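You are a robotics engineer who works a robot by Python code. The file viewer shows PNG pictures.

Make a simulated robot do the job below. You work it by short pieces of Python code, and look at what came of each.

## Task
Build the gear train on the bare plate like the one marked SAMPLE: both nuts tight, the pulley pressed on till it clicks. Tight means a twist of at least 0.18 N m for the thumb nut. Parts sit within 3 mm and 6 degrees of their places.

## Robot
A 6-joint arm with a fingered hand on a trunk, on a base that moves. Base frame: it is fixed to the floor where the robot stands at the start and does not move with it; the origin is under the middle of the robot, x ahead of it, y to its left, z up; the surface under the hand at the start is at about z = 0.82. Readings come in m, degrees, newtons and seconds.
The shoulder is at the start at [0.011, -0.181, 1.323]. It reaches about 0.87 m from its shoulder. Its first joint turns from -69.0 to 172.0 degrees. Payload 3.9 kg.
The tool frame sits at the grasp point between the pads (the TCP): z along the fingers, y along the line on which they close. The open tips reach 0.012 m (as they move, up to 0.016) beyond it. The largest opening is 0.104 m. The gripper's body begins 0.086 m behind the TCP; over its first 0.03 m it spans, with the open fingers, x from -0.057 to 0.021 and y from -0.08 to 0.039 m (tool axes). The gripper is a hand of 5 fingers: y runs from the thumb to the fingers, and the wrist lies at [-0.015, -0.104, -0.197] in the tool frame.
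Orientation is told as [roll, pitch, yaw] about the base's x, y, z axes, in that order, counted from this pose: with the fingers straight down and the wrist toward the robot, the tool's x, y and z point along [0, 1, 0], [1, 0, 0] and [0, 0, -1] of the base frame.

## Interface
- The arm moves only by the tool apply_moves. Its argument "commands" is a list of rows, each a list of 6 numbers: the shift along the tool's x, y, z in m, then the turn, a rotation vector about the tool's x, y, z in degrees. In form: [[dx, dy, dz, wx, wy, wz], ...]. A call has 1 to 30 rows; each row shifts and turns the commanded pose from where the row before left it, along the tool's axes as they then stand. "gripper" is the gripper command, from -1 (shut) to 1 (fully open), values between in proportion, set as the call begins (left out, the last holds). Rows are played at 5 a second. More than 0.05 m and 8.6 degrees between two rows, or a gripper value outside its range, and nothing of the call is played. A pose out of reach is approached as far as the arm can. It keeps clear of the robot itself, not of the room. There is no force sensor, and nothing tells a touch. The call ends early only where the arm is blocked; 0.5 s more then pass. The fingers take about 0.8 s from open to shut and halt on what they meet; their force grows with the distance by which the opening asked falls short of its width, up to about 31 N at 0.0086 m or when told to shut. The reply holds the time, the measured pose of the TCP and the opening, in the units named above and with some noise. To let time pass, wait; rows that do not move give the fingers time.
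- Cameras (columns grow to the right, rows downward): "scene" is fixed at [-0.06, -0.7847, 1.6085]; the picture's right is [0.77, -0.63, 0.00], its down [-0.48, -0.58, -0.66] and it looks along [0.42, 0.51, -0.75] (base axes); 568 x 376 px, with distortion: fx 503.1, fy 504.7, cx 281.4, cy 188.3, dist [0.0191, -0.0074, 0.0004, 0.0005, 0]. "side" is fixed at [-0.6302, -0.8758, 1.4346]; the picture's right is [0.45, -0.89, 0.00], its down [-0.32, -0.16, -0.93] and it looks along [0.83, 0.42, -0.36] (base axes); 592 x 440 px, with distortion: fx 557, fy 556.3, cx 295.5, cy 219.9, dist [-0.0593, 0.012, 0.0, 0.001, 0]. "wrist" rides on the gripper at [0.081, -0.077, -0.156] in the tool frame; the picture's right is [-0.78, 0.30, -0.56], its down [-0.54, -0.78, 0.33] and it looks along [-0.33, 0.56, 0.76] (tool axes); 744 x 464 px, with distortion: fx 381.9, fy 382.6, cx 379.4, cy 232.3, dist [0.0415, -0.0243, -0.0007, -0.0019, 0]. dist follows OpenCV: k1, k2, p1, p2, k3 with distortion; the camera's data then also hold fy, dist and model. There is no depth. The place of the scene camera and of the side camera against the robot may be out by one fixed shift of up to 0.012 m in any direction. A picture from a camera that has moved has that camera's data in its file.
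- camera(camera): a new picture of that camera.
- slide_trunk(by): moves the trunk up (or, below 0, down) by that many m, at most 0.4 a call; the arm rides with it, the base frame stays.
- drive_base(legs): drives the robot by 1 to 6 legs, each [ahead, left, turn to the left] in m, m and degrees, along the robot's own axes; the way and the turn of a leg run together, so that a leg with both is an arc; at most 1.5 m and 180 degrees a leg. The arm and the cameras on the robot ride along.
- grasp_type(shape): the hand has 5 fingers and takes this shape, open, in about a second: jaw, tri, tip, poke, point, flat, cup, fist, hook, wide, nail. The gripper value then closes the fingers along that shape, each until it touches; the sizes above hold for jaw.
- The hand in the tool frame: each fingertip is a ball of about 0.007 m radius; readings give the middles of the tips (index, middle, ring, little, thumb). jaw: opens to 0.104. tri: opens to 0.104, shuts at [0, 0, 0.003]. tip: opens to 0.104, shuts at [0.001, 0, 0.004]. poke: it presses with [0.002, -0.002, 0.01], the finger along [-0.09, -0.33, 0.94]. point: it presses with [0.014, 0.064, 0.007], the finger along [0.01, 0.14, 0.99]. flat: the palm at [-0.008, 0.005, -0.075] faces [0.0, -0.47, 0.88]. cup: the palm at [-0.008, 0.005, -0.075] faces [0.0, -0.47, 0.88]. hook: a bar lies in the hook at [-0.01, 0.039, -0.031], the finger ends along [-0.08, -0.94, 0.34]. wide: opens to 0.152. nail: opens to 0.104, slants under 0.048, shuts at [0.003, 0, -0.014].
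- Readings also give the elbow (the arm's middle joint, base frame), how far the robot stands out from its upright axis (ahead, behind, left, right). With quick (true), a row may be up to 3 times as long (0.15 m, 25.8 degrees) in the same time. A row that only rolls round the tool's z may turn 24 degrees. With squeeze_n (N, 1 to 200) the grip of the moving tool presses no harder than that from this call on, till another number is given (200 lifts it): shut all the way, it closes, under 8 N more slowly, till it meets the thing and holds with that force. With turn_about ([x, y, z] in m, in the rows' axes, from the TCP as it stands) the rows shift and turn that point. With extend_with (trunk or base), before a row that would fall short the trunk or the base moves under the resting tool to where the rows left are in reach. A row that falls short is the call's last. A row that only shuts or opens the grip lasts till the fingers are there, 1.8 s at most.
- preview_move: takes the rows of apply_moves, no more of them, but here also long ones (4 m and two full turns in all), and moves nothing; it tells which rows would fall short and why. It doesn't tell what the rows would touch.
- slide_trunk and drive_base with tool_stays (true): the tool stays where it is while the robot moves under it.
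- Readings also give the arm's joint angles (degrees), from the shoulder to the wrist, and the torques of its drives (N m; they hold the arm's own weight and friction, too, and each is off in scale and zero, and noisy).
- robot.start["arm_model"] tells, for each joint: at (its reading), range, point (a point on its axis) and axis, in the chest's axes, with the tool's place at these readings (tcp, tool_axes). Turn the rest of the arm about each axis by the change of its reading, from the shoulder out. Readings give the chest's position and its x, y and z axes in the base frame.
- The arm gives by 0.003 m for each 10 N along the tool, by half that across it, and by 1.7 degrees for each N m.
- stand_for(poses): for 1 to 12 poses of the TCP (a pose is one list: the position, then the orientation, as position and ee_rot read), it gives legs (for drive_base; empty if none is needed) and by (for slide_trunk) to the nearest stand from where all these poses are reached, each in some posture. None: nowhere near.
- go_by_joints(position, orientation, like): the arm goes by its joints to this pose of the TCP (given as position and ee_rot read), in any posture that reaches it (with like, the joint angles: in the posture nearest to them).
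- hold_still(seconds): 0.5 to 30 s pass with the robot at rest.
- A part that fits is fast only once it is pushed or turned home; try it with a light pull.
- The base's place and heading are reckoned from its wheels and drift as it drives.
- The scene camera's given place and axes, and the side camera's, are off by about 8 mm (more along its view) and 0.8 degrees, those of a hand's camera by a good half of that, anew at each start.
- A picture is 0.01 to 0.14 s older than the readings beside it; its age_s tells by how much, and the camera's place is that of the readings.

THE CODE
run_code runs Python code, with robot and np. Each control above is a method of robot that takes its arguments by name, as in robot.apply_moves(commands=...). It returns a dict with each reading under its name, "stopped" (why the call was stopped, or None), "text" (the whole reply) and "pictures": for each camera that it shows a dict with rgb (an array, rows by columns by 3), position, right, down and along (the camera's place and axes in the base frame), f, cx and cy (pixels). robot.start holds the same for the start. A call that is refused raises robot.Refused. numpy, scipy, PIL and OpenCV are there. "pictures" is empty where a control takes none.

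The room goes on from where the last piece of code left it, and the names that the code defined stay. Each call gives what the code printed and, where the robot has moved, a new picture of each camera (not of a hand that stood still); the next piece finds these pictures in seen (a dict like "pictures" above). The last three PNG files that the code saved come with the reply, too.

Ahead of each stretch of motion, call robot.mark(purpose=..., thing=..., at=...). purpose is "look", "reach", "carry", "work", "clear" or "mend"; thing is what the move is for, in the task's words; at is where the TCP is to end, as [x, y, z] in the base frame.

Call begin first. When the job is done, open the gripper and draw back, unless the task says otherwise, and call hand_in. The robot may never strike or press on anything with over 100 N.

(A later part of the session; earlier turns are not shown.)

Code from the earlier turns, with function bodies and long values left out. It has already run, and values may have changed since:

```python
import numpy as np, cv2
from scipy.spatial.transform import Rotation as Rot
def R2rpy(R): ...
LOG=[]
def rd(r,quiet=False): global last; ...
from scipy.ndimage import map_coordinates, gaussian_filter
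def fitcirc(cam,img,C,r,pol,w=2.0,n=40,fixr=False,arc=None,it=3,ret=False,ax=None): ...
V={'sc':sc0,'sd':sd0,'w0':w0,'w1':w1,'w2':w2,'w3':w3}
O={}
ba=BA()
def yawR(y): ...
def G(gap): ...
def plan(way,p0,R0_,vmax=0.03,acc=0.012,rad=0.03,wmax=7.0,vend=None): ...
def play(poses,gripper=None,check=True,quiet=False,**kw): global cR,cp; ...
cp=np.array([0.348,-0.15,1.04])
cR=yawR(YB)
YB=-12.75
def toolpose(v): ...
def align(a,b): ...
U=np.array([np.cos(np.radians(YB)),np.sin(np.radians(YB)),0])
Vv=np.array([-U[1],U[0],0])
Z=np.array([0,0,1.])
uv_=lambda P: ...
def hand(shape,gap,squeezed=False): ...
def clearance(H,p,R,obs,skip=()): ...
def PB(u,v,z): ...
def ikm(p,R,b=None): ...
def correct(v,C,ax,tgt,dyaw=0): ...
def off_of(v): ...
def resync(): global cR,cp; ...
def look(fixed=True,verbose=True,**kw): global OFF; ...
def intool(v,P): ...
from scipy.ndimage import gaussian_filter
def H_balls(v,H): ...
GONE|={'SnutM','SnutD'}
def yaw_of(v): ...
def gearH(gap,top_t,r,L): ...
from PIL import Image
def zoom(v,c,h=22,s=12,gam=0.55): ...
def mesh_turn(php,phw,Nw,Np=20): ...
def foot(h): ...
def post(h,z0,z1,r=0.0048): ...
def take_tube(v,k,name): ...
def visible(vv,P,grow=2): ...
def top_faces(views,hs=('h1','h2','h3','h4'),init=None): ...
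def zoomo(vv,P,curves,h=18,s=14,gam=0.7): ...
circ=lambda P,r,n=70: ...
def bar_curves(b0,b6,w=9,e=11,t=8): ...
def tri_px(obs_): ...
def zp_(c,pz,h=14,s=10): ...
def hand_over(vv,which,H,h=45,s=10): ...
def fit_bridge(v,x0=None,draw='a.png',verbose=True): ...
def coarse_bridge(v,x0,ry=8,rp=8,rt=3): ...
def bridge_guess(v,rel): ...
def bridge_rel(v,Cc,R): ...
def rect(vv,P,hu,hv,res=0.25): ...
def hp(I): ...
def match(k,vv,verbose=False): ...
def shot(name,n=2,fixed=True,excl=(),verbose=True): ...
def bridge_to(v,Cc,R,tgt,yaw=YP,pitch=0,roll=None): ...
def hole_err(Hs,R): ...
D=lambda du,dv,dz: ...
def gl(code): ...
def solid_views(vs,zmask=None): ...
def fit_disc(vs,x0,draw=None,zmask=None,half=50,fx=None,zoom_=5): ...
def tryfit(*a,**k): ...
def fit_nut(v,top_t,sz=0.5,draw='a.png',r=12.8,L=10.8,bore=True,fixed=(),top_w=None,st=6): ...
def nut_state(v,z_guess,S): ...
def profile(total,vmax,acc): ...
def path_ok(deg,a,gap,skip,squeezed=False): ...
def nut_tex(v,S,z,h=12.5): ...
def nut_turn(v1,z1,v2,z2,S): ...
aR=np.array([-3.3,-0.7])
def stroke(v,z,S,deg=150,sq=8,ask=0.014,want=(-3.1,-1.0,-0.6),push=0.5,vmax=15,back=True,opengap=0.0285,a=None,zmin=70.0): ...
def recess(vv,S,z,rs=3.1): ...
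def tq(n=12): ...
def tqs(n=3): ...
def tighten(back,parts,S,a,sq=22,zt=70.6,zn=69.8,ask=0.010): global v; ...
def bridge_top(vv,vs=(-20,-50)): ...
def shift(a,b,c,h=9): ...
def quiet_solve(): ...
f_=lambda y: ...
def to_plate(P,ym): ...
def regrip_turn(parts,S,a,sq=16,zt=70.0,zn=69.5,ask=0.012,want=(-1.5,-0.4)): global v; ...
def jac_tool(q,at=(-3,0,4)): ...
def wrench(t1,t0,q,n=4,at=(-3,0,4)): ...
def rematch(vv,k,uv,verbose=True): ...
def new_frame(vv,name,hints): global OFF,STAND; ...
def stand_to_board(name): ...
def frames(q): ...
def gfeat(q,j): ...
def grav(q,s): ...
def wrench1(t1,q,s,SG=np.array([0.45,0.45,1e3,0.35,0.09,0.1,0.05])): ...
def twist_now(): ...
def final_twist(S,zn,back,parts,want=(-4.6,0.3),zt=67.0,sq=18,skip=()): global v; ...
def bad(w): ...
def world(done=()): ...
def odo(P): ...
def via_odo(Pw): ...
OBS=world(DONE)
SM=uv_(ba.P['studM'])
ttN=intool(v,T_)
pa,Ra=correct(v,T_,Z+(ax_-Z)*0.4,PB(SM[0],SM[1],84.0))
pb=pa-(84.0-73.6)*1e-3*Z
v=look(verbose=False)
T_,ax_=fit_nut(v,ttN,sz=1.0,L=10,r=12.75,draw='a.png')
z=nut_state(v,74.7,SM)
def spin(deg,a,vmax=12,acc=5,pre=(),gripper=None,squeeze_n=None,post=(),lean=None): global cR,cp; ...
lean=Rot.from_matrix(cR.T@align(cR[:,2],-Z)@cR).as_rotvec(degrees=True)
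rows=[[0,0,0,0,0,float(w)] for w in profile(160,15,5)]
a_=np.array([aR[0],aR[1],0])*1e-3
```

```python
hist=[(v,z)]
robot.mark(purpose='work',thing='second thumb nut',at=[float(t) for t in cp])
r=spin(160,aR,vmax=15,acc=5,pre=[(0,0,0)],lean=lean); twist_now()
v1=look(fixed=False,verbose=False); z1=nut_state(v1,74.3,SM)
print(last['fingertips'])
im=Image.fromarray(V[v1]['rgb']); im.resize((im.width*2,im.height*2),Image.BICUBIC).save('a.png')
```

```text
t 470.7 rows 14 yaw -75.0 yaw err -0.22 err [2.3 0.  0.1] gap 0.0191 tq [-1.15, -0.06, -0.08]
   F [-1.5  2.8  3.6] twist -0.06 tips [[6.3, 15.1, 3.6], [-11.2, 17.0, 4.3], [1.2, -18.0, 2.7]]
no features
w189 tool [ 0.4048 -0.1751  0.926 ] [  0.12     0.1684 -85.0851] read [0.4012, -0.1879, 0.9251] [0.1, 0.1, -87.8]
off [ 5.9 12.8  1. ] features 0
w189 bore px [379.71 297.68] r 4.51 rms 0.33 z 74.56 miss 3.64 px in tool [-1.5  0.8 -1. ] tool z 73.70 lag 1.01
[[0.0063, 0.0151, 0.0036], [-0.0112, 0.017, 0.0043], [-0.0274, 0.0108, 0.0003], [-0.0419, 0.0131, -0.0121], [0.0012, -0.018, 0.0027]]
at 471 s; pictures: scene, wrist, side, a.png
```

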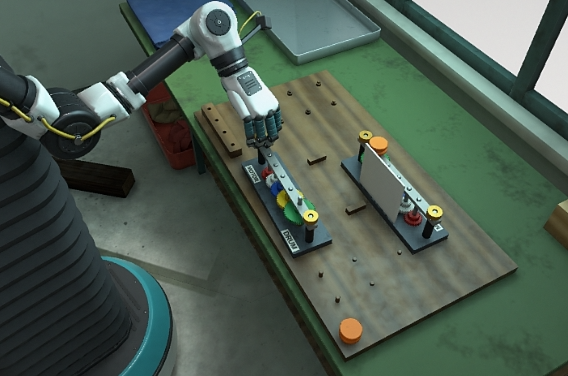

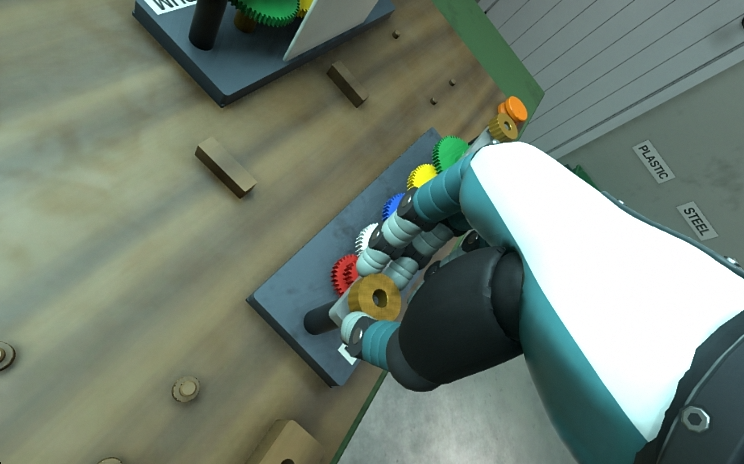

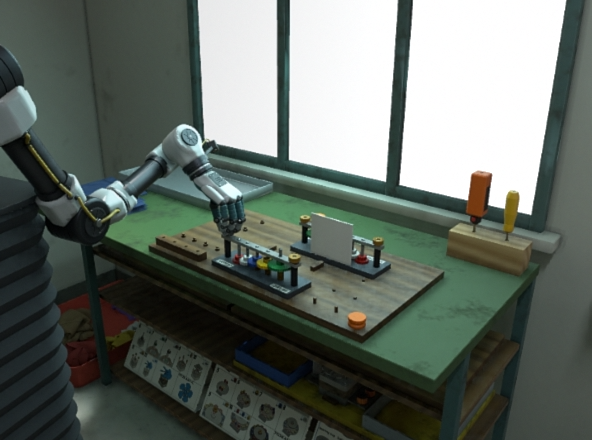

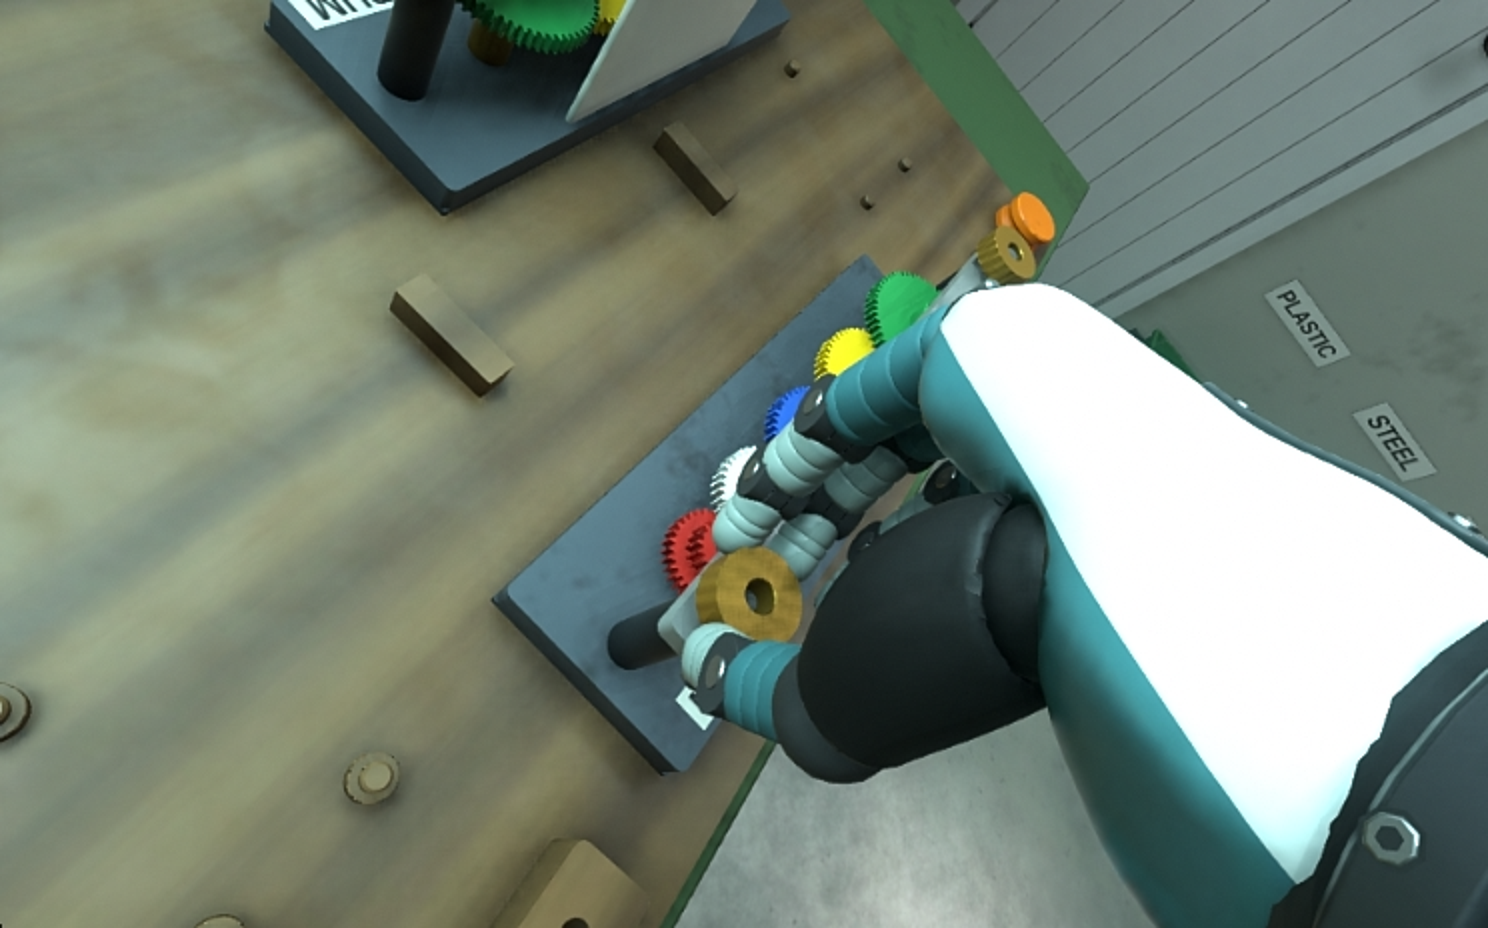

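```python
r=spin(-160,aR,vmax=21,acc=7,pre=[(0,0,0),(0,0,0)],gripper=G(0.0285))
v=look(fixed=False); z=nut_state(v,74.2,SM); hist.append((v,z))
print([(k,np.round(O[(k,w_)]-ba.cam(v).proj(ba.P[k]),2).tolist()) for k,w_ in O if w_==v])
def plate_px(vv): return {k:np.round(O[(k,w_)],2).tolist() for k,w_ in O if w_==vv}
print(plate_px('w188'),plate_px(v)); print(recess(v,SM,z))
Image.fromarray(zoom(v,(378,298),h=45,s=8)).save('a.png')
```

```text
t 474.3 rows 12 yaw 85.2 yaw err -0.02 err [ 2.6 -0.2  1.1] gap 0.0277 tq [0.05, 0.3, 0.03]
no features
w190 tool [ 0.4015 -0.1734  0.9263] [-0.0082 -0.0016 75.2997] read [0.3953, -0.1859, 0.9261] [-0.1, -0.1, 72.4]
off [ 8.8 12.3  1.3] features 2
w190 bore px [378.1  300.74] r 4.48 rms 0.21 z 74.58 miss 0.27 px in tool [-2.5 -2.1 -0.8] tool z 74.00 lag 1.27
[('LM1', [-0.01, -0.11]), ('LM2', [-0.08, 0.01])]
{'LM1': [267.7, 313.88], 'LM2': [245.54, 360.02]} {'LM1': [264.51, 316.82], 'LM2': [241.95, 363.78]}
(6.38, 12)
at 474 s; pictures: scene, wrist, side, a.png
```

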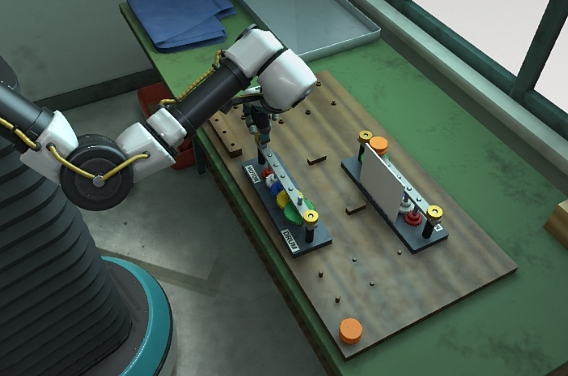

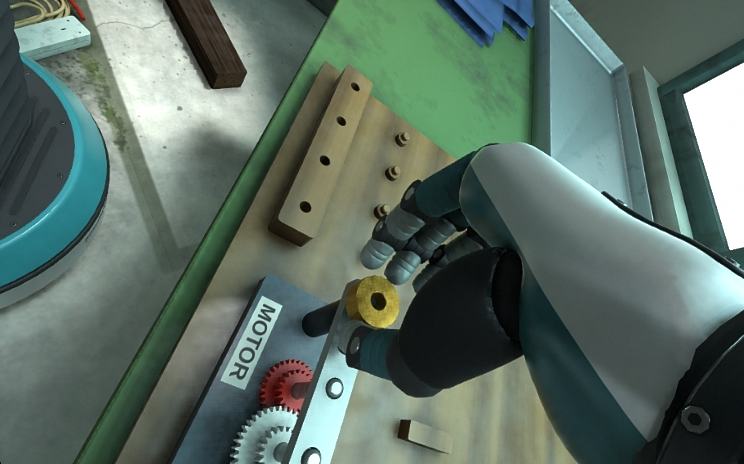

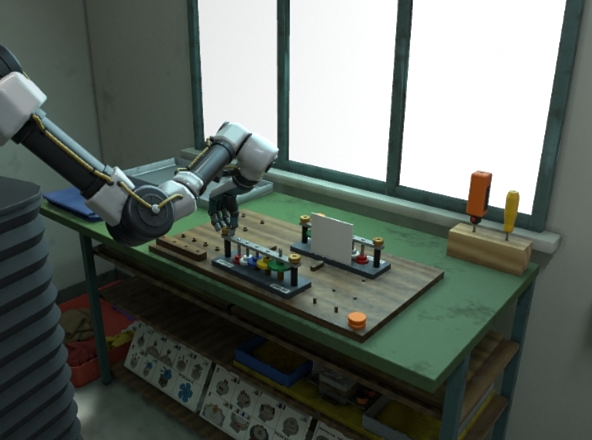

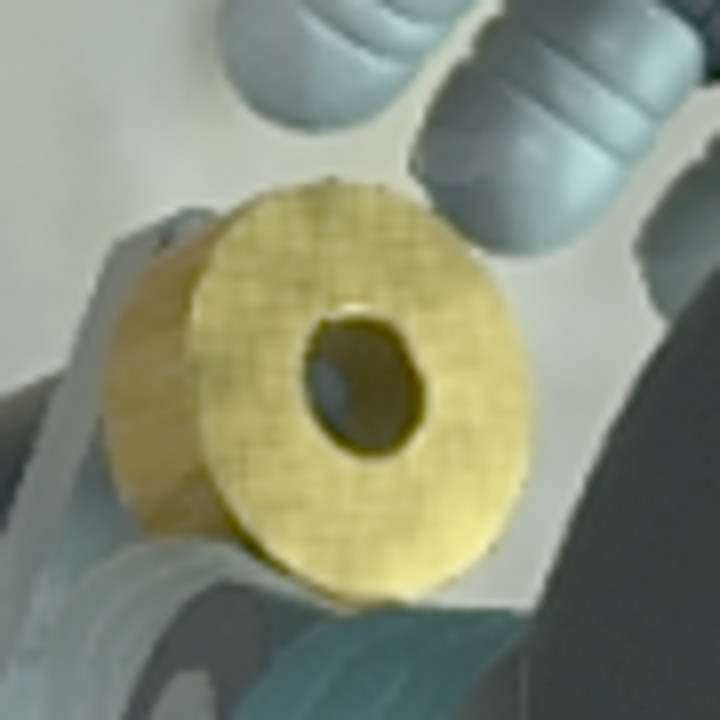

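```python
for i in range(2):
    v,z=stroke(v,z,SM,deg=160,sq=7,want=(-3.0,-1.4,-0.6),push=0.5)
    if v is None: break
    print(plate_px(v), recess(v,SM,z))
Image.fromarray(zoom(v,(378,298),h=45,s=8)).save('a.png')
```

```text
t 478.3 rows 16 yaw -74.8 yaw err 0.08 err [1.8 1.4 0.3] gap 0.0218 tq [-1.53, -0.04, 0.05]
t 481.8 rows 12 yaw 85.2 yaw err -0.02 err [ 0.9  0.6 -1.1] gap 0.0292 tq [-0.02, 0.28, 0.02]
no features
w191 tool [ 0.4004 -0.1732  0.9247] [-0.2549  0.0751 75.2366] read [0.3932, -0.1854, 0.9236] [-0.2, 0.0, 72.4]
off [ 8.1 12.8  0. ] features 2
w191 bore px [380.8  301.08] r 4.51 rms 0.21 z 73.84 miss 0.13 px in tool [-3.6 -1.9 -1.6] tool z 72.50 lag 0.04
{'LM1': [266.86, 316.74], 'LM2': [244.4, 363.74]} (5.9, 31)
t 485.5 rows 16 yaw -75.2 yaw err -0.32 err [ 0.4 -0.3 -0.2] gap 0.0189 tq [-1.82, 0.25, 0.02]
t 488.9 rows 12 yaw 85.3 yaw err 0.18 err [2.6 0.6 1.5] gap 0.028 tq [0.14, 0.18, -0.03]
no features
w192 tool [ 0.4013 -0.1739  0.9264] [-0.1441 -0.0086 75.363 ] read [0.3951, -0.1858, 0.9267] [-0.2, 0.0, 72.6]
off [ 8.7 12.5  1.3] features 2
w192 bore px [376.7  300.78] r 4.46 rms 0.23 z 73.04 miss 0.62 px in tool [-2.6 -1.5  0.9] tool z 74.20 lag 1.26
{'LM1': [264.74, 315.99], 'LM2': [242.17, 362.63]} (5.38, 42)
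at 489 s; pictures: scene, wrist, side, a.png
```

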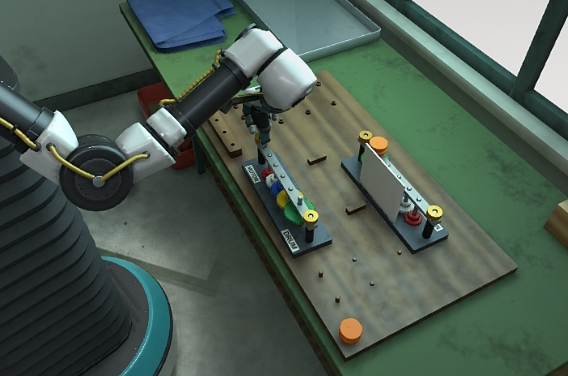

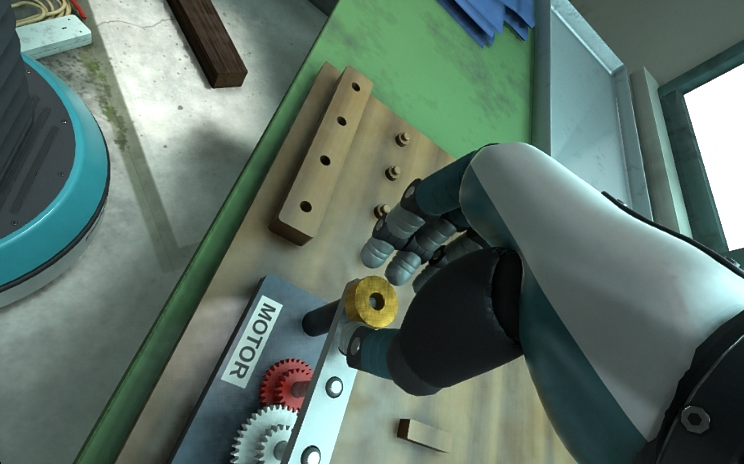

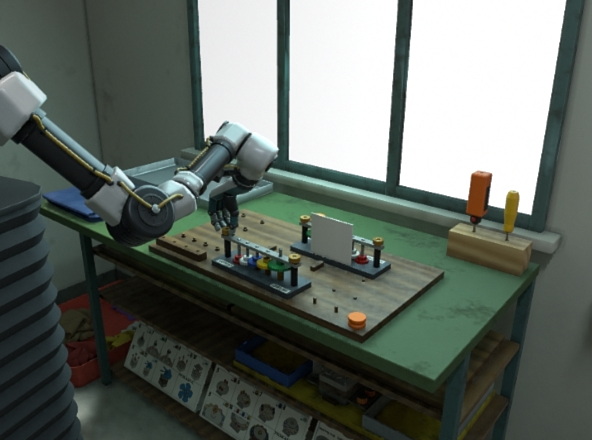

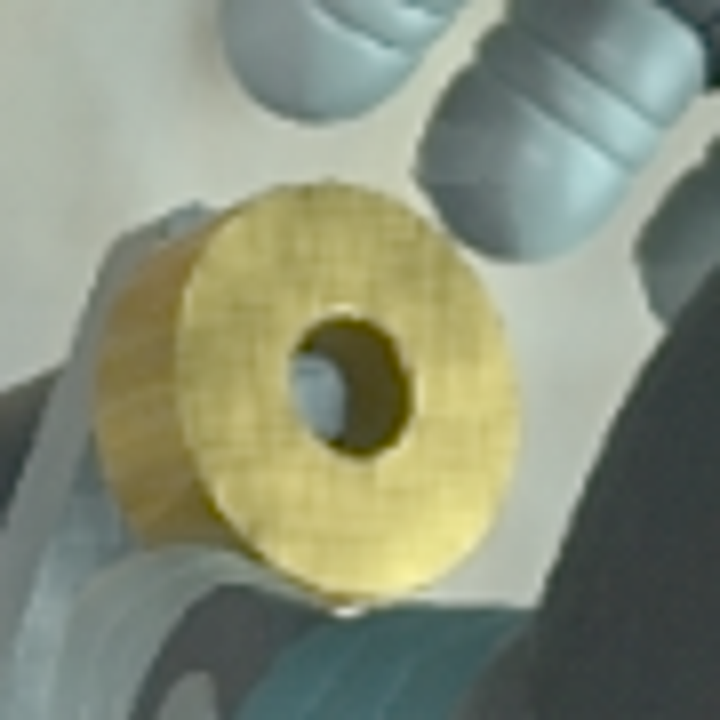

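```python
def stroke2(v,z,S,deg=160,back=None,sq=7,dz=0.55,dxy=(0,0),zmin=70.0,vmax=15):
    tzc=uv_(V[v]['cmd'][0])[2]+0.6; dz=float(np.clip(dz,0,max(0,tzc-zmin)))
    robot.mark(purpose='work',thing='second thumb nut',at=[float(t) for t in cp])
    r=spin(deg,aR,vmax=vmax,acc=5,pre=[(dxy[0],dxy[1],0),(0,0,0),(0,0,dz)],gripper=G(0.014),squeeze_n=sq); w=twist_now()
    if r['stopped']: return None,None,w
    r=spin(-(deg if back is None else back),aR,vmax=21,acc=7,pre=[(0,0,0),(0,0,0)],gripper=G(0.0285))
    v=look(fixed=False,verbose=False); z=nut_state(v,z-0.5,S); rc=recess(v,S,z); hist.append((v,z,rc)); print('   recess',rc,'cmd z %.2f'%uv_(cp)[2],plate_px(v)); return v,z,w
for i in range(4):
    v,z,w=stroke2(v,z,SM)
    if v is None or abs(w[5])>0.2 or z is None: break
Image.fromarray(zoom(v,(378,298),h=45,s=8)).save('a.png')
```

```text
t 492.8 rows 16 yaw -75.0 yaw err -0.22 err [2.3 0.9 0.5] gap 0.0191 tq [-1.98, 0.33, 0.05]
   F [-0.7  5.8  1.8] twist -0.01 tips [[6.1, 16.3, 2.3], [-10.3, 16.6, 4.4], [-1.0, -17.5, 3.6]]
t 496.3 rows 12 yaw 85.3 yaw err 0.18 err [2.8 1.9 0.7] gap 0.0282 tq [0.03, 0.12, -0.02]
w193 tool [ 0.4015 -0.1738  0.9265] [-0.1011 -0.0749 75.384 ] read [0.3953, -0.1845, 0.9253] [-0.2, -0.1, 72.6]
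off [ 9.  12.6  1.8] features 3
w193 bore px [376.15 300.66] r 4.50 rms 0.19 z 73.06 miss 0.28 px in tool [-2.4 -1.7  0.9] tool z 74.20 lag 1.84
   recess (4.92, 72) cmd z 72.40 {'LM1': [264.26, 316.15], 'LM2': [241.65, 363.0], 'studM': [370.94, 302.17]}
t 500.6 rows 16 yaw -75.2 yaw err -0.32 err [2.2 0.5 0.2] gap 0.0202 tq [-1.57, 0.24, 0.11]
   F [-0.1  4.3  2.6] twist 0.09 tips [[6.2, 14.6, 3.7], [-10.8, 15.1, 3.7], [-1.2, -18.4, 3.1]]
t 504.1 rows 12 yaw 85.2 yaw err -0.02 err [ 2.1 -0.5  0.2] gap 0.0289 tq [0.18, 0.17, -0.08]
w194 tool [ 0.4011 -0.1742  0.9239] [-0.0784  0.0146 75.2999] read [0.3946, -0.1869, 0.9243] [-0.1, -0.2, 72.4]
off [ 8.5 12.2 -0.2] features 3
w194 bore px [378.64 299.43] r 4.46 rms 0.22 z 71.92 miss 0.33 px in tool [-2.7 -1.2 -0.5] tool z 71.60 lag -0.22
   recess (4.4, 45) cmd z 71.80 {'LM1': [266.73, 314.84], 'LM2': [244.28, 361.73], 'studM': [374.17, 300.76]}
t 508.2 rows 16 yaw -75.5 yaw err -0.62 err [1.8 1.2 1.4] gap 0.0202 tq [-1.64, -0.21, -0.05]
   F [-2.5  3.4  1.9] twist -0.01 tips [[6.5, 15.1, 2.8], [-11.5, 16.5, 3.7], [0.3, -17.4, 3.2]]
t 511.8 rows 12 yaw 85.2 yaw err 0.08 err [ 2.7  0.6 -0. ] gap 0.0276 tq [0.06, 0.23, 0.01]
w195 tool [ 0.4014 -0.1738  0.9236] [-0.1883 -0.0623 75.4014] read [0.3952, -0.1858, 0.9235] [-0.2, 0.0, 72.5]
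off [ 8.9 12.6  0.1] features 3
w195 bore px [377.51 300.14] r 4.51 rms 0.24 z 71.30 miss 0.34 px in tool [-2.4 -1.6 -0.1] tool z 71.40 lag 0.08
   recess (3.82, 51) cmd z 71.30 {'LM1': [265.85, 315.22], 'LM2': [243.22, 362.23], 'studM': [373.7, 301.09]}
t 515.9 rows 16 yaw -75.0 yaw err -0.12 err [ 2.2  1.9 -0.5] gap 0.0181 tq [-1.37, 0.49, 0.14]
   F [0.9 4.4 3.6] twist 0.07 tips [[6.3, 15.7, 4.1], [-11.2, 15.8, 4.3], [-0.7, -18.1, 3.1]]
t 519.6 rows 12 yaw 85.0 yaw err -0.12 err [ 2.2 -0.6  0.9] gap 0.0282 tq [-0.05, 0.22, 0.06]
w196 tool [ 0.4015 -0.1741  0.9232] [ 0.0481 -0.0414 75.1798] read [0.3947, -0.187, 0.9239] [0.1, 0.0, 72.3]
off [ 8.9 12.3  0.2] features 3
w196 bore px [377.5  299.38] r 4.46 rms 0.22 z 70.90 miss 0.18 px in tool [-2.3 -1.3 -0.2] tool z 71.00 lag 0.23
   recess (3.24, 96) cmd z 70.70 {'LM1': [266.58, 314.99], 'LM2': [244.12, 362.04], 'studM': [374.1, 300.25]}
at 520 s; pictures: scene, wrist, side, a.png
```

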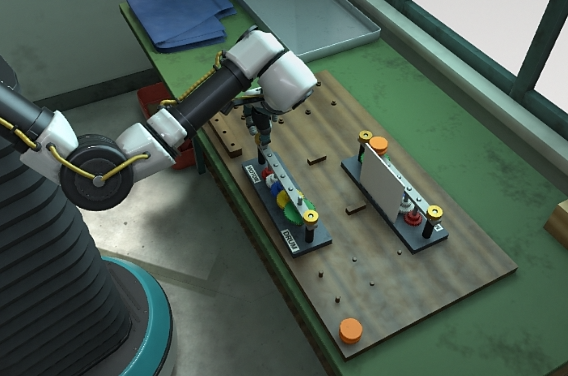

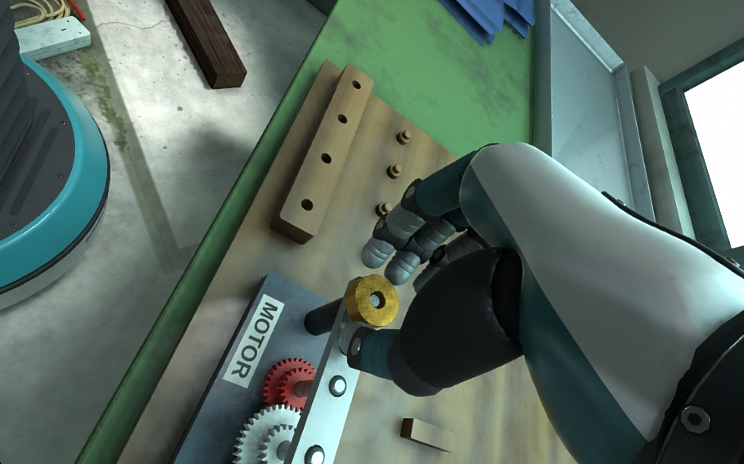

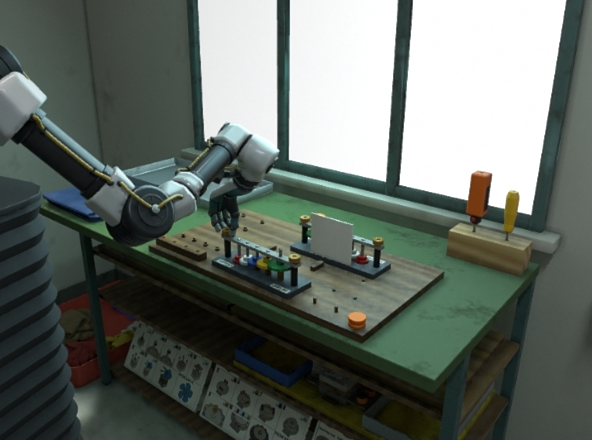

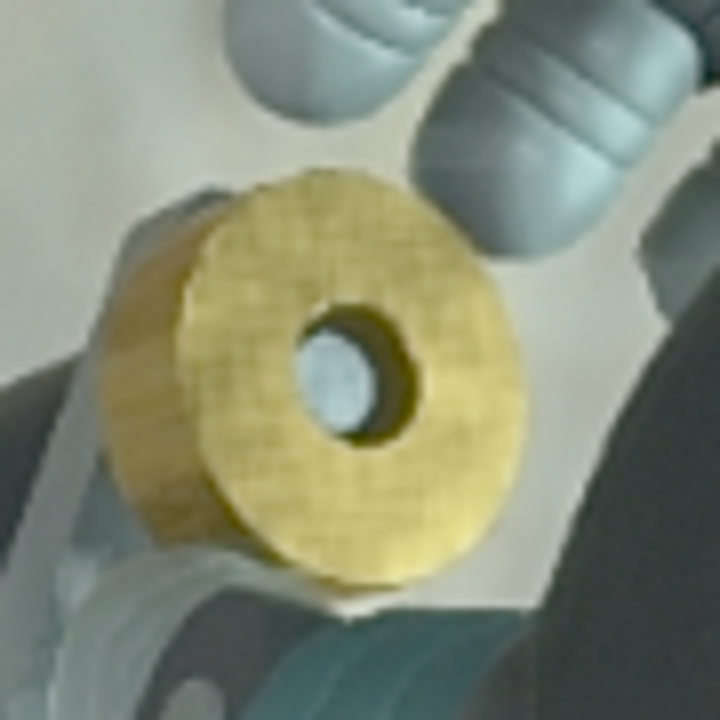

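```python
GONE.add('studM')
for kk in [kk for kk in O if kk[0]=='studM' and kk[1] in ('w193','w194','w195','w196')]: O.pop(kk)
quiet_solve(); print(uv_(ba.P['studM']))
for i in range(2):
    v,z,w=stroke2(v,z,SM,zmin=70.6,dz=0.4)
    if v is None or abs(w[5])>0.2 or z is None: break
Image.fromarray(zoom(v,(378,298),h=45,s=8)).save('a.png')
```

```text
[ -1.1 136.9  68.2]
t 523.6 rows 16 yaw -75.2 yaw err -0.42 err [ 2.5  0.3 -0.6] gap 0.0201 tq [-1.81, 0.26, 0.04]
   F [-0.6  4.9  1.6] twist -0.00 tips [[6.3, 16.5, 2.8], [-12.2, 16.7, 4.7], [-1.3, -17.7, 3.3]]
t 527.0 rows 12 yaw 85.0 yaw err -0.22 err [1.9 0.8 0.6] gap 0.027 tq [0.07, 0.2, 0.04]
no features
w197 tool [ 0.4015 -0.1739  0.923 ] [ 0.0217 -0.0987 75.1447] read [0.3944, -0.1856, 0.9232] [-0.1, -0.2, 72.2]
off [ 9.  12.5  0.4] features 2
w197 bore px [377.45 300.03] r 4.50 rms 0.24 z 70.64 miss 0.43 px in tool [-2.4 -1.5 -0.1] tool z 70.80 lag 0.42
   recess (2.56, 103) cmd z 70.30 {'LM1': [266.54, 315.3], 'LM2': [244.04, 362.62]}
t 531.0 rows 16 yaw -75.3 yaw err -0.52 err [1.8 1.1 1.4] gap 0.0193 tq [-1.8, -0.19, 0.05]
   F [-2.   4.6  1.7] twist 0.10 tips [[6.0, 14.9, 4.4], [-11.1, 17.4, 3.0], [0.5, -18.2, 3.2]]
t 534.7 rows 12 yaw 84.8 yaw err -0.32 err [ 1.6 -0.7 -0.2] gap 0.0263 tq [0.02, 0.34, 0.06]
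no features
w198 tool [ 0.4014 -0.1745  0.9231] [-0.12    0.0727 74.8937] read [0.3941, -0.1871, 0.9221] [-0.1, 0.0, 72.1]
off [ 8.9 11.9  0.9] features 2
w198 bore px [377.14 299.29] r 4.49 rms 0.17 z 70.22 miss 0.50 px in tool [-2.3 -1.   0.4] tool z 70.90 lag 0.85
   recess (2.08, 108) cmd z 70.00 {'LM1': [266.81, 314.22], 'LM2': [244.43, 361.52]}
at 535 s; pictures: scene, wrist, side, a.png
```

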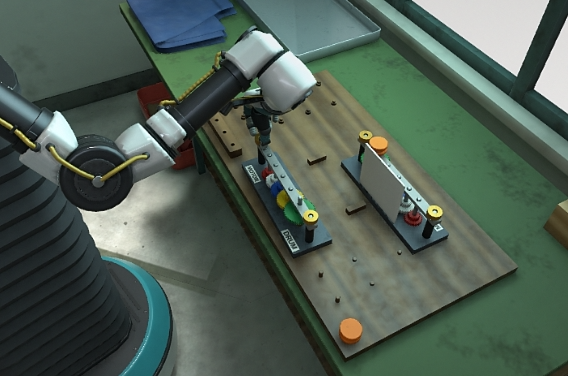

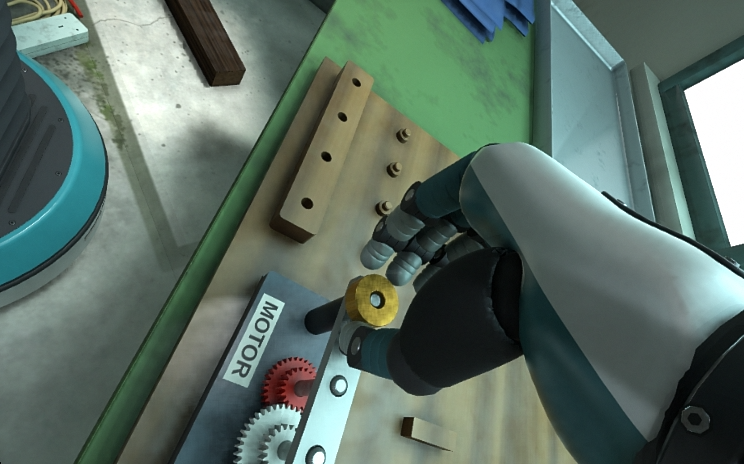

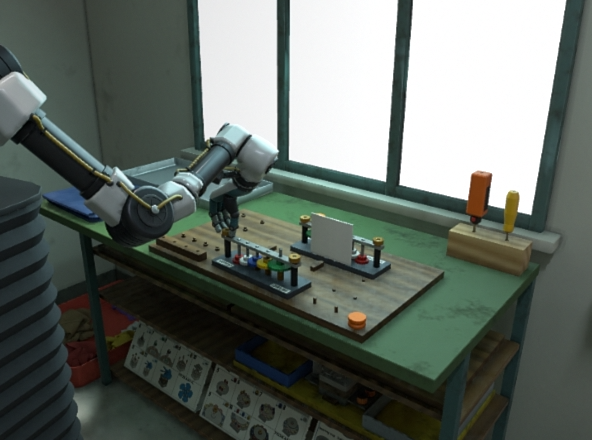

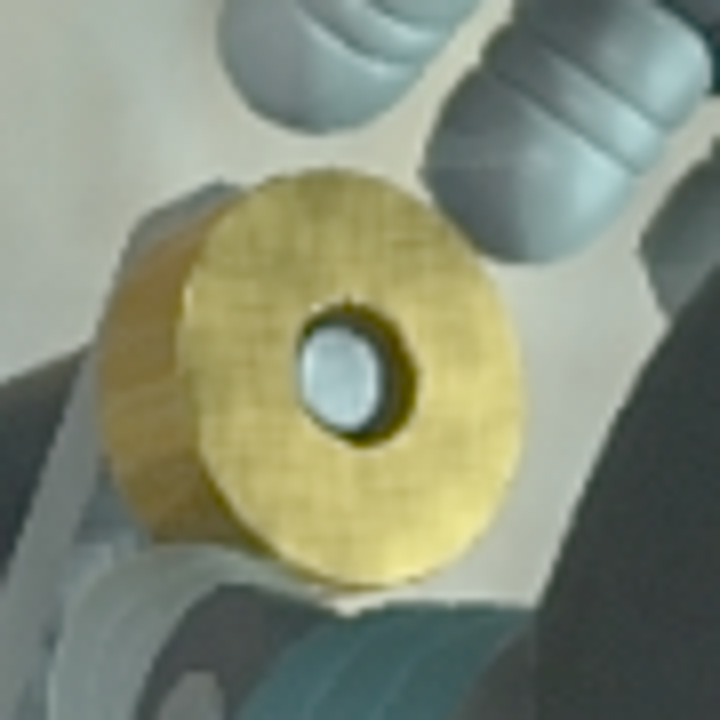

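```python
print('   ',' '.join('%5d'%y for y in range(-50,61,10)))
for zt in (70,68,67,66):
    for gap,sq in ((28.5,False),(19,True),(14,True)):
        row=[]
        for y in range(-50,61,10):
            R_=yawR(YB+y); p_=PB(SM[0],SM[1],zt)-R_@np.array([-2.8,-0.5,0])*1e-3
            c=clearance(hand('jaw',gap,sq),p_,R_,OBS,('studM','nutA','nutA2','nutM'))[0]; row.append('%4.1f%s'%(c[0],c[1][0]))
        print(zt,gap,' '.join(row))
print(OBS['bridge'] if not hasattr(OBS['bridge'],'shape') else OBS['bridge'].shape)
# what the first nut's last calls looked like
for e in LOG[-400:]:
    if 'joint torques' in e and 425<e['time_s']<454: print(e['time_s'],np.round(e['ee_rot'][2]-YB,1),e['finger_gap'],np.round(np.array(e['fingertips'])[[0,1,4]]*1e3,1).tolist(),e['joint torques'][4:])
```

```text
-50   -40   -30   -20   -10     0    10    20    30    40    50    60
70 28.5  3.2m  3.3m  4.3m  5.9m  7.4m  8.4t  7.5i  5.9i  4.7i  4.6i  5.2t  4.0t
70 19  3.2m  3.2m  3.3m  3.7m  4.6m  5.4t  4.6i  3.7i  3.3i  3.4i  3.7i  3.5t
70 14  3.2m  3.2m  3.2m  3.3m  3.6m  4.2m  3.6i  3.3i  3.2i  3.2i  3.3i  3.3i
68 28.5  1.2m  1.4m  2.6m  4.4m  6.1m  7.1t  6.2i  4.4i  3.0i  2.8i  3.5t  2.2t
68 19  1.2m  1.2m  1.3m  1.8m  2.9m  3.7t  2.9i  1.9i  1.3i  1.5i  1.8i  1.5t
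68 14  1.2m  1.2m  1.2m  1.3m  1.7m  2.4t  1.7i  1.3i  1.2i  1.2i  1.3i  1.3i
67 28.5  0.2m  0.4m  1.7m  3.7m  5.5m  6.6t  5.6i  3.7i  2.2i  2.0i  2.7t  1.3t
67 19  0.2m  0.2m  0.3m  0.9m  2.1m  3.0t  2.1i  0.9i  0.3i  0.5i  0.9i  0.5t
67 14  0.2m  0.2m  0.2m  0.3m  0.8m  1.5t  0.8i  0.3i  0.2i  0.3i  0.3i  0.3i
66 28.5 -0.8m -0.6m  1.0m  3.0m  5.0m  6.0t  5.1i  3.1i  1.5i  1.3i  2.0t  0.4t
66 19 -0.8m -0.8m -0.7m  0.0m  1.3m  2.2t  1.4i  0.0i -0.7i -0.4i -0.1i -0.5t
66 14 -0.8m -0.8m -0.8m -0.7m -0.1m  0.7t -0.1i -0.7i -0.8i -0.7i -0.7i -0.7t
('box', array([ 0.3804, -0.2816,  0.9049]), array([[ 0.9771,  0.2126,  0.    ],
       [-0.2126,  0.9771,  0.    ],
       [ 0.    ,  0.    ,  1.    ]]), array([0.009, 0.123, 0.004]))
426.3 -5.4 0.0146 [[6.8, 14.4, 3.6], [-11.2, 15.3, 5.2], [-1.0, -17.0, 2.8]] [-1.83, 1.26, 0.08]
428.0 -55.2 0.0154 [[5.2, 11.0, 2.7], [-11.6, 16.5, 3.3], [9.1, -10.4, 1.8]] [-2.42, -0.27, -0.05]
431.1 42.4 0.0275 [[5.3, 21.2, 4.0], [-10.8, 20.6, 4.4], [-0.6, -24.6, 2.9]] [-0.13, 0.63, 0.08]
431.8 42.6 0.028 [[5.3, 21.2, 4.0], [-10.8, 20.6, 4.4], [-0.4, -20.7, 2.8]] [-0.23, 0.45, 0.0]
434.5 3.1 0.0162 [[6.9, 12.7, 2.7], [-11.9, 15.9, 4.1], [-7.6, -17.3, 1.4]] [-2.14, 1.32, 0.08]
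435.0 2.9 0.0162 [[5.6, 10.3, 2.1], [-10.7, 14.8, 2.9], [11.9, -1.2, -2.6]] [-2.12, 0.19, -0.17]
435.6 2.7 0.0111 [[5.9, 9.8, 3.6], [-11.0, 14.5, 3.9], [11.0, 0.8, -2.0]] [-2.07, -0.55, -0.27]
436.1 2.7 0.0078 [[6.1, 10.1, 4.2], [-11.2, 12.9, 4.1], [10.1, -1.2, -0.7]] [-1.81, -0.89, -0.31]
437.4 2.6 0.0304 [[6.2, 20.6, 4.1], [-11.0, 21.3, 2.9], [-0.3, -24.4, 3.1]] [-0.75, 0.94, -0.08]
437.9 2.6 0.0287 [[6.2, 20.6, 4.1], [-11.0, 21.3, 2.9], [-0.3, -24.4, 3.1]] [-0.82, 0.94, -0.05]
438.5 2.6 0.0291 [[6.2, 20.6, 4.1], [-11.0, 21.3, 2.9], [-0.2, -23.7, 3.9]] [-0.82, 1.09, -0.01]
439.0 2.6 0.0282 [[6.2, 20.6, 4.1], [-11.0, 21.3, 2.9], [0.3, -22.4, 2.9]] [-0.84, 1.32, 0.07]
440.3 14.4 0.0284 [[6.2, 20.6, 4.1], [-11.0, 21.3, 2.9], [-0.3, -22.7, 2.8]] [-0.65, 0.8, -0.02]
442.8 -1.2 0.0161 [[6.5, 12.9, 2.8], [-11.2, 18.6, 4.6], [-2.3, -15.3, 1.7]] [-1.8, 0.68, -0.09]
443.7 -9.2 0.0161 [[6.2, 9.9, 2.4], [-11.2, 17.1, 4.0], [6.8, -8.5, 1.1]] [-2.42, 0.07, -0.16]
445.1 -9.6 0.0292 [[6.2, 21.8, 4.1], [-11.4, 20.8, 3.6], [-0.9, -24.0, 3.3]] [-0.93, 0.69, 0.16]
446.1 2.4 0.0292 [[6.2, 21.8, 4.1], [-11.4, 20.8, 3.6], [0.5, -22.9, 3.4]] [-0.87, 0.77, 0.02]
447.4 2.3 0.0203 [[7.3, 15.8, 3.9], [-10.7, 17.1, 3.8], [0.1, -17.2, 3.2]] [-1.11, 0.84, -0.04]
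448.4 2.3 0.0204 [[6.6, 16.7, 3.3], [-10.7, 17.1, 3.8], [0.1, -17.2, 3.2]] [-0.57, 0.4, -0.09]
448.7 2.3 0.0204 [[6.6, 16.7, 3.3], [-12.0, 16.2, 3.7], [0.1, -17.2, 3.2]] [-0.62, 0.4, -0.03]
449.5 2.2 0.0161 [[7.8, 13.7, 3.1], [-11.0, 16.9, 4.3], [1.2, -15.5, 2.6]] [-0.79, 1.01, -0.03]
450.1 -4.2 0.0154 [[7.8, 13.7, 3.1], [-11.0, 16.9, 4.3], [-1.0, -14.9, 2.3]] [-0.87, 0.8, -0.03]
450.6 -10.1 0.0154 [[7.9, 13.3, 2.9], [-11.0, 16.9, 4.3], [-2.6, -14.7, 1.9]] [-1.52, 1.1, 0.09]
451.4 -16.0 0.0151 [[9.4, 12.3, 3.1], [-11.0, 16.9, 4.3], [-4.2, -15.4, 2.0]] [-2.08, 0.46, 0.04]
452.1 -21.8 0.0148 [[8.3, 13.3, 2.4], [-11.0, 16.9, 4.3], [-4.8, -14.3, 1.9]] [-1.89, 0.45, 0.21]
453.3 -22.4 0.0312 [[6.3, 21.8, 4.3], [-11.1, 22.2, 3.4], [-1.3, -23.1, 2.1]] [-1.08, 0.64, -0.05]
at 535 s; pictures: none, as the robot has not moved
```

```python
def nut_polar(vv,z,S):
    cam=ba.cam(vv); o=fitcirc(cam,V[vv],PB(S[0],S[1],z),0.0045,1,w=3.5,n=32); P=o[4]
    g=V[vv]['rgb'].astype(float)[...,:2].mean(2); an=np.radians(np.arange(0,360,1.0)); rs=np.arange(5.8,11.3,0.3)
    pts=P+(rs[:,None,None]*(np.cos(an)[:,None]*U+np.sin(an)[:,None]*Vv)[None])*1e-3
    px=cam.proj(pts.reshape(-1,3)); I=map_coordinates(g,px[:,::-1].T,order=3).reshape(len(rs),-1)
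    rgb=V[vv]['rgb'].astype(float); Rr=map_coordinates(rgb[...,0],px[:,::-1].T,order=1).reshape(I.shape); Bb=map_coordinates(rgb[...,2],px[:,::-1].T,order=1).reshape(I.shape)
    M=(Rr-Bb>25).astype(float); M=(gaussian_filter(M,(2,4),mode='wrap')>0.97).astype(float)
    I=np.log(I+5); lo=gaussian_filter(I*M,(6,14),mode=('nearest','wrap'))/(gaussian_filter(M,(6,14),mode=('nearest','wrap'))+1e-6)
    return (I-lo)*M,M
def nut_turn(va,za,vb,zb,S):
    A,Ma=nut_polar(va,za,S); B,Mb=nut_polar(vb,zb,S); sc=[]
    for s in range(360):
        B_=np.roll(B,s,1); M=Ma*np.roll(Mb,s,1); sc.append((A*B_*M).sum()/np.sqrt((A*A*M).sum()*(B_*B_*M).sum()+1e-12))
    sc=np.array(sc); pk=[i for i in np.argsort(-sc) if sc[i]>=sc[(i+1)%360] and sc[i]>=sc[i-1]][:3]
    return [(int(i),round(float(sc[i]),2)) for i in pk]
for a_,b_ in zip(hist[1:-1],hist[2:]): print(a_[0],b_[0],nut_turn(a_[0],a_[1],b_[0],b_[1],SM))
```

```text
w190 w191 [(1, 0.24), (287, 0.22), (49, 0.17)]
w191 w192 [(28, 0.21), (16, 0.2), (1, 0.13)]
w192 w193 [(0, 0.74), (185, 0.1), (232, 0.1)]
w193 w194 [(352, 0.27), (48, 0.1), (195, 0.1)]
w194 w195 [(2, 0.57), (163, 0.14), (151, 0.12)]
w195 w196 [(0, 0.57), (208, 0.15), (50, 0.11)]
w196 w197 [(0, 0.74), (44, 0.14), (278, 0.13)]
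w197 w198 [(0, 0.61), (314, 0.19), (276, 0.16)]
at 535 s; pictures: none, as the robot has not moved
```

```python
robot.mark(purpose='work',thing='second thumb nut',at=[float(t) for t in cp])
r=spin(110,aR,vmax=13,acc=5,pre=[(0,0,0),(0,0,0),(0,0,0)],gripper=G(0.014),squeeze_n=7); w=twist_now()
v1=look(fixed=False,verbose=False); z1=nut_state(v1,69.8,SM); print(recess(v1,SM,z1),plate_px(v1))
Image.fromarray(zoom(v1,(378,298),h=60,s=7)).save('a.png')
```

```text
t 538.2 rows 14 yaw -25.1 yaw err -0.32 err [0.9 0.6 0.8] gap 0.0182 tq [-1.57, 1.16, 0.17]
   F [ 0.1  3.9 -0. ] twist 0.18 tips [[6.4, 14.6, 3.8], [-10.7, 17.1, 3.5], [-1.7, -18.0, 2.8]]
no features
w199 tool [ 0.4054 -0.1736  0.9233] [  0.2369  -0.0601 -34.8185] read [0.3989, -0.1853, 0.9231] [0.2, -0.2, -37.9]
off [ 7.4 12.3  1. ] features 2
w199 bore px [377.28 298.66] r 4.52 rms 0.21 z 69.18 miss 0.29 px in tool [-3.2 -0.3  1.6] tool z 71.00 lag 0.96
(1.6, 99) {'LM1': [327.9, 372.43], 'LD1': [518.43, 376.88]}
at 538 s; pictures: scene, wrist, side, a.png
```

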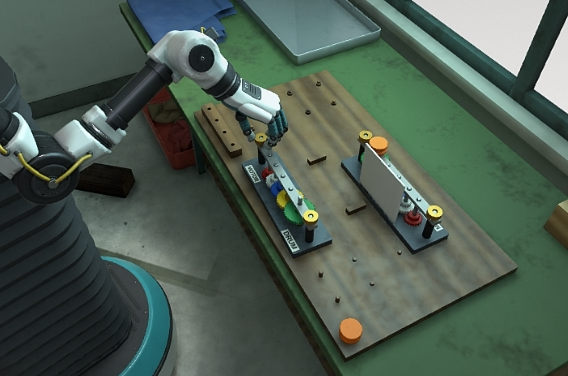

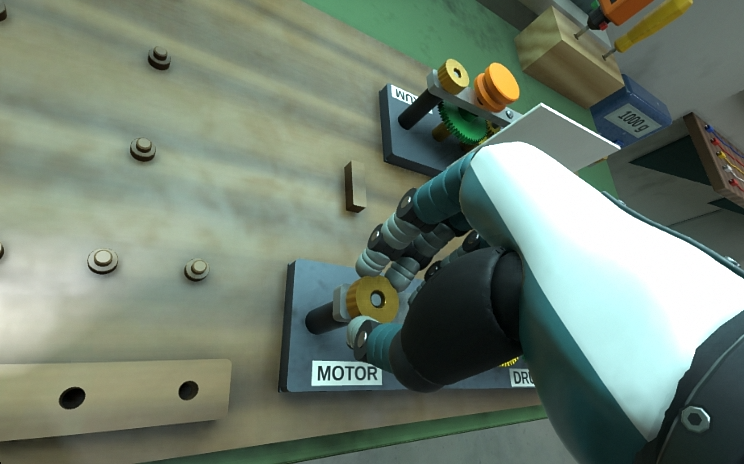

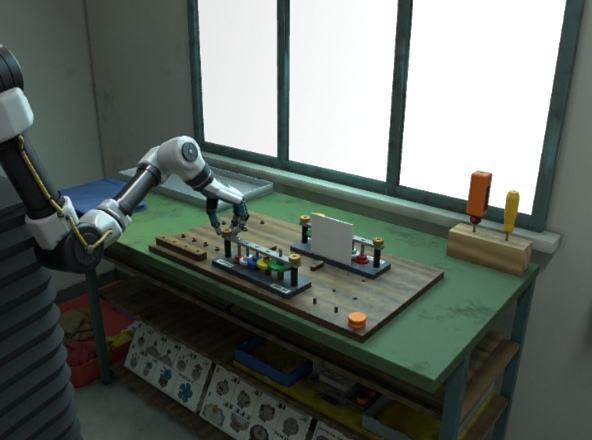

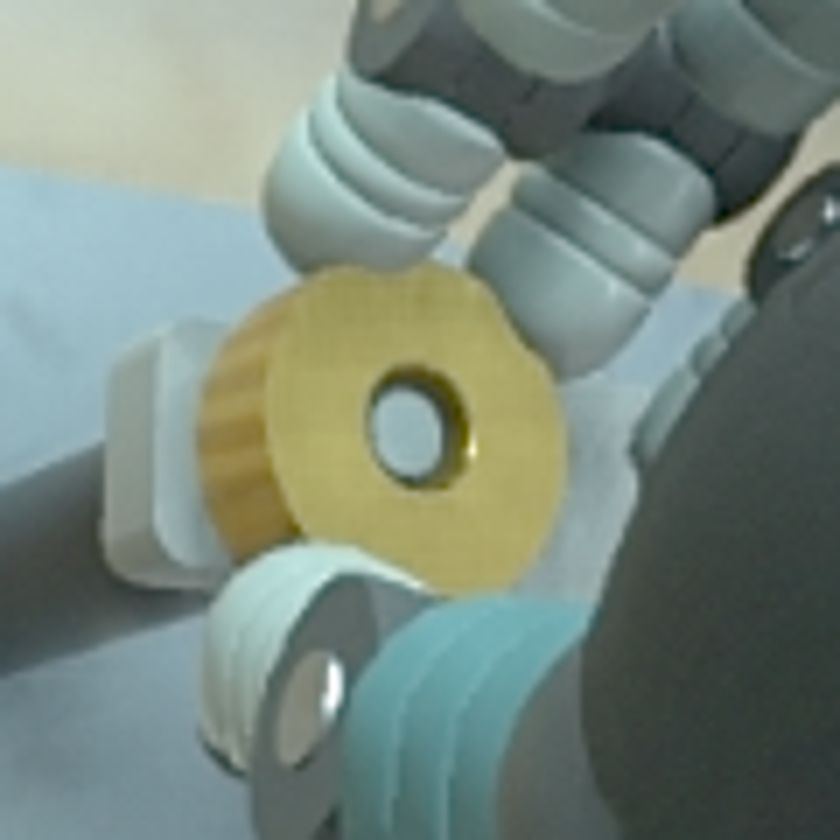

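```python
robot.mark(purpose='work',thing='second thumb nut',at=[float(t) for t in cp-0.0033*Z])
r=spin(-34,aR,vmax=12,acc=6,pre=[(0,0,0),(0,0,0)],post=[(-0.2,0,1.8),(0,0,1.5)],gripper=G(0.0285))
v=look(fixed=False,verbose=False); z=nut_state(v,69.4,SM); print(recess(v,SM,z),plate_px(v),yaw_of(v),last['fingertips']); w0=twist_now()
Image.fromarray(zoom(v,(378,298),h=60,s=7)).save('a.png')
```

```text
t 541.4 rows 8 yaw 8.7 yaw err -0.52 err [2.1 2.  0.6] gap 0.0289 tq [-0.93, 0.75, -0.01]
no features
w200 tool [ 0.4047 -0.1725  0.9186] [ 0.1295  0.2064 -1.2299] read [0.3984, -0.183, 0.9196] [0.1, 0.1, -4.1]
off [ 8.4 12.5 -0.4] features 2
w200 bore px [382.77 299.03] r 4.60 rms 0.19 z 69.32 miss 0.02 px in tool [-3.5 -1.3 -3.2] tool z 66.40 lag -0.35
(1.84, 124) {'LM1': [303.44, 372.8], 'LM2': [338.45, 401.38]} 11.520097341427888 [[0.0055, 0.0211, 0.0043], [-0.0107, 0.0211, 0.0038], [-0.0273, 0.0224, 0.0002], [-0.0429, 0.0238, -0.0116], [0.0003, -0.023, 0.0029]]
   F [0.2 0.4 0.2] twist 0.02 tips [[5.5, 21.1, 4.3], [-10.7, 21.1, 3.8], [0.3, -23.0, 2.9]]
at 541 s; pictures: scene, wrist, side, a.png
```

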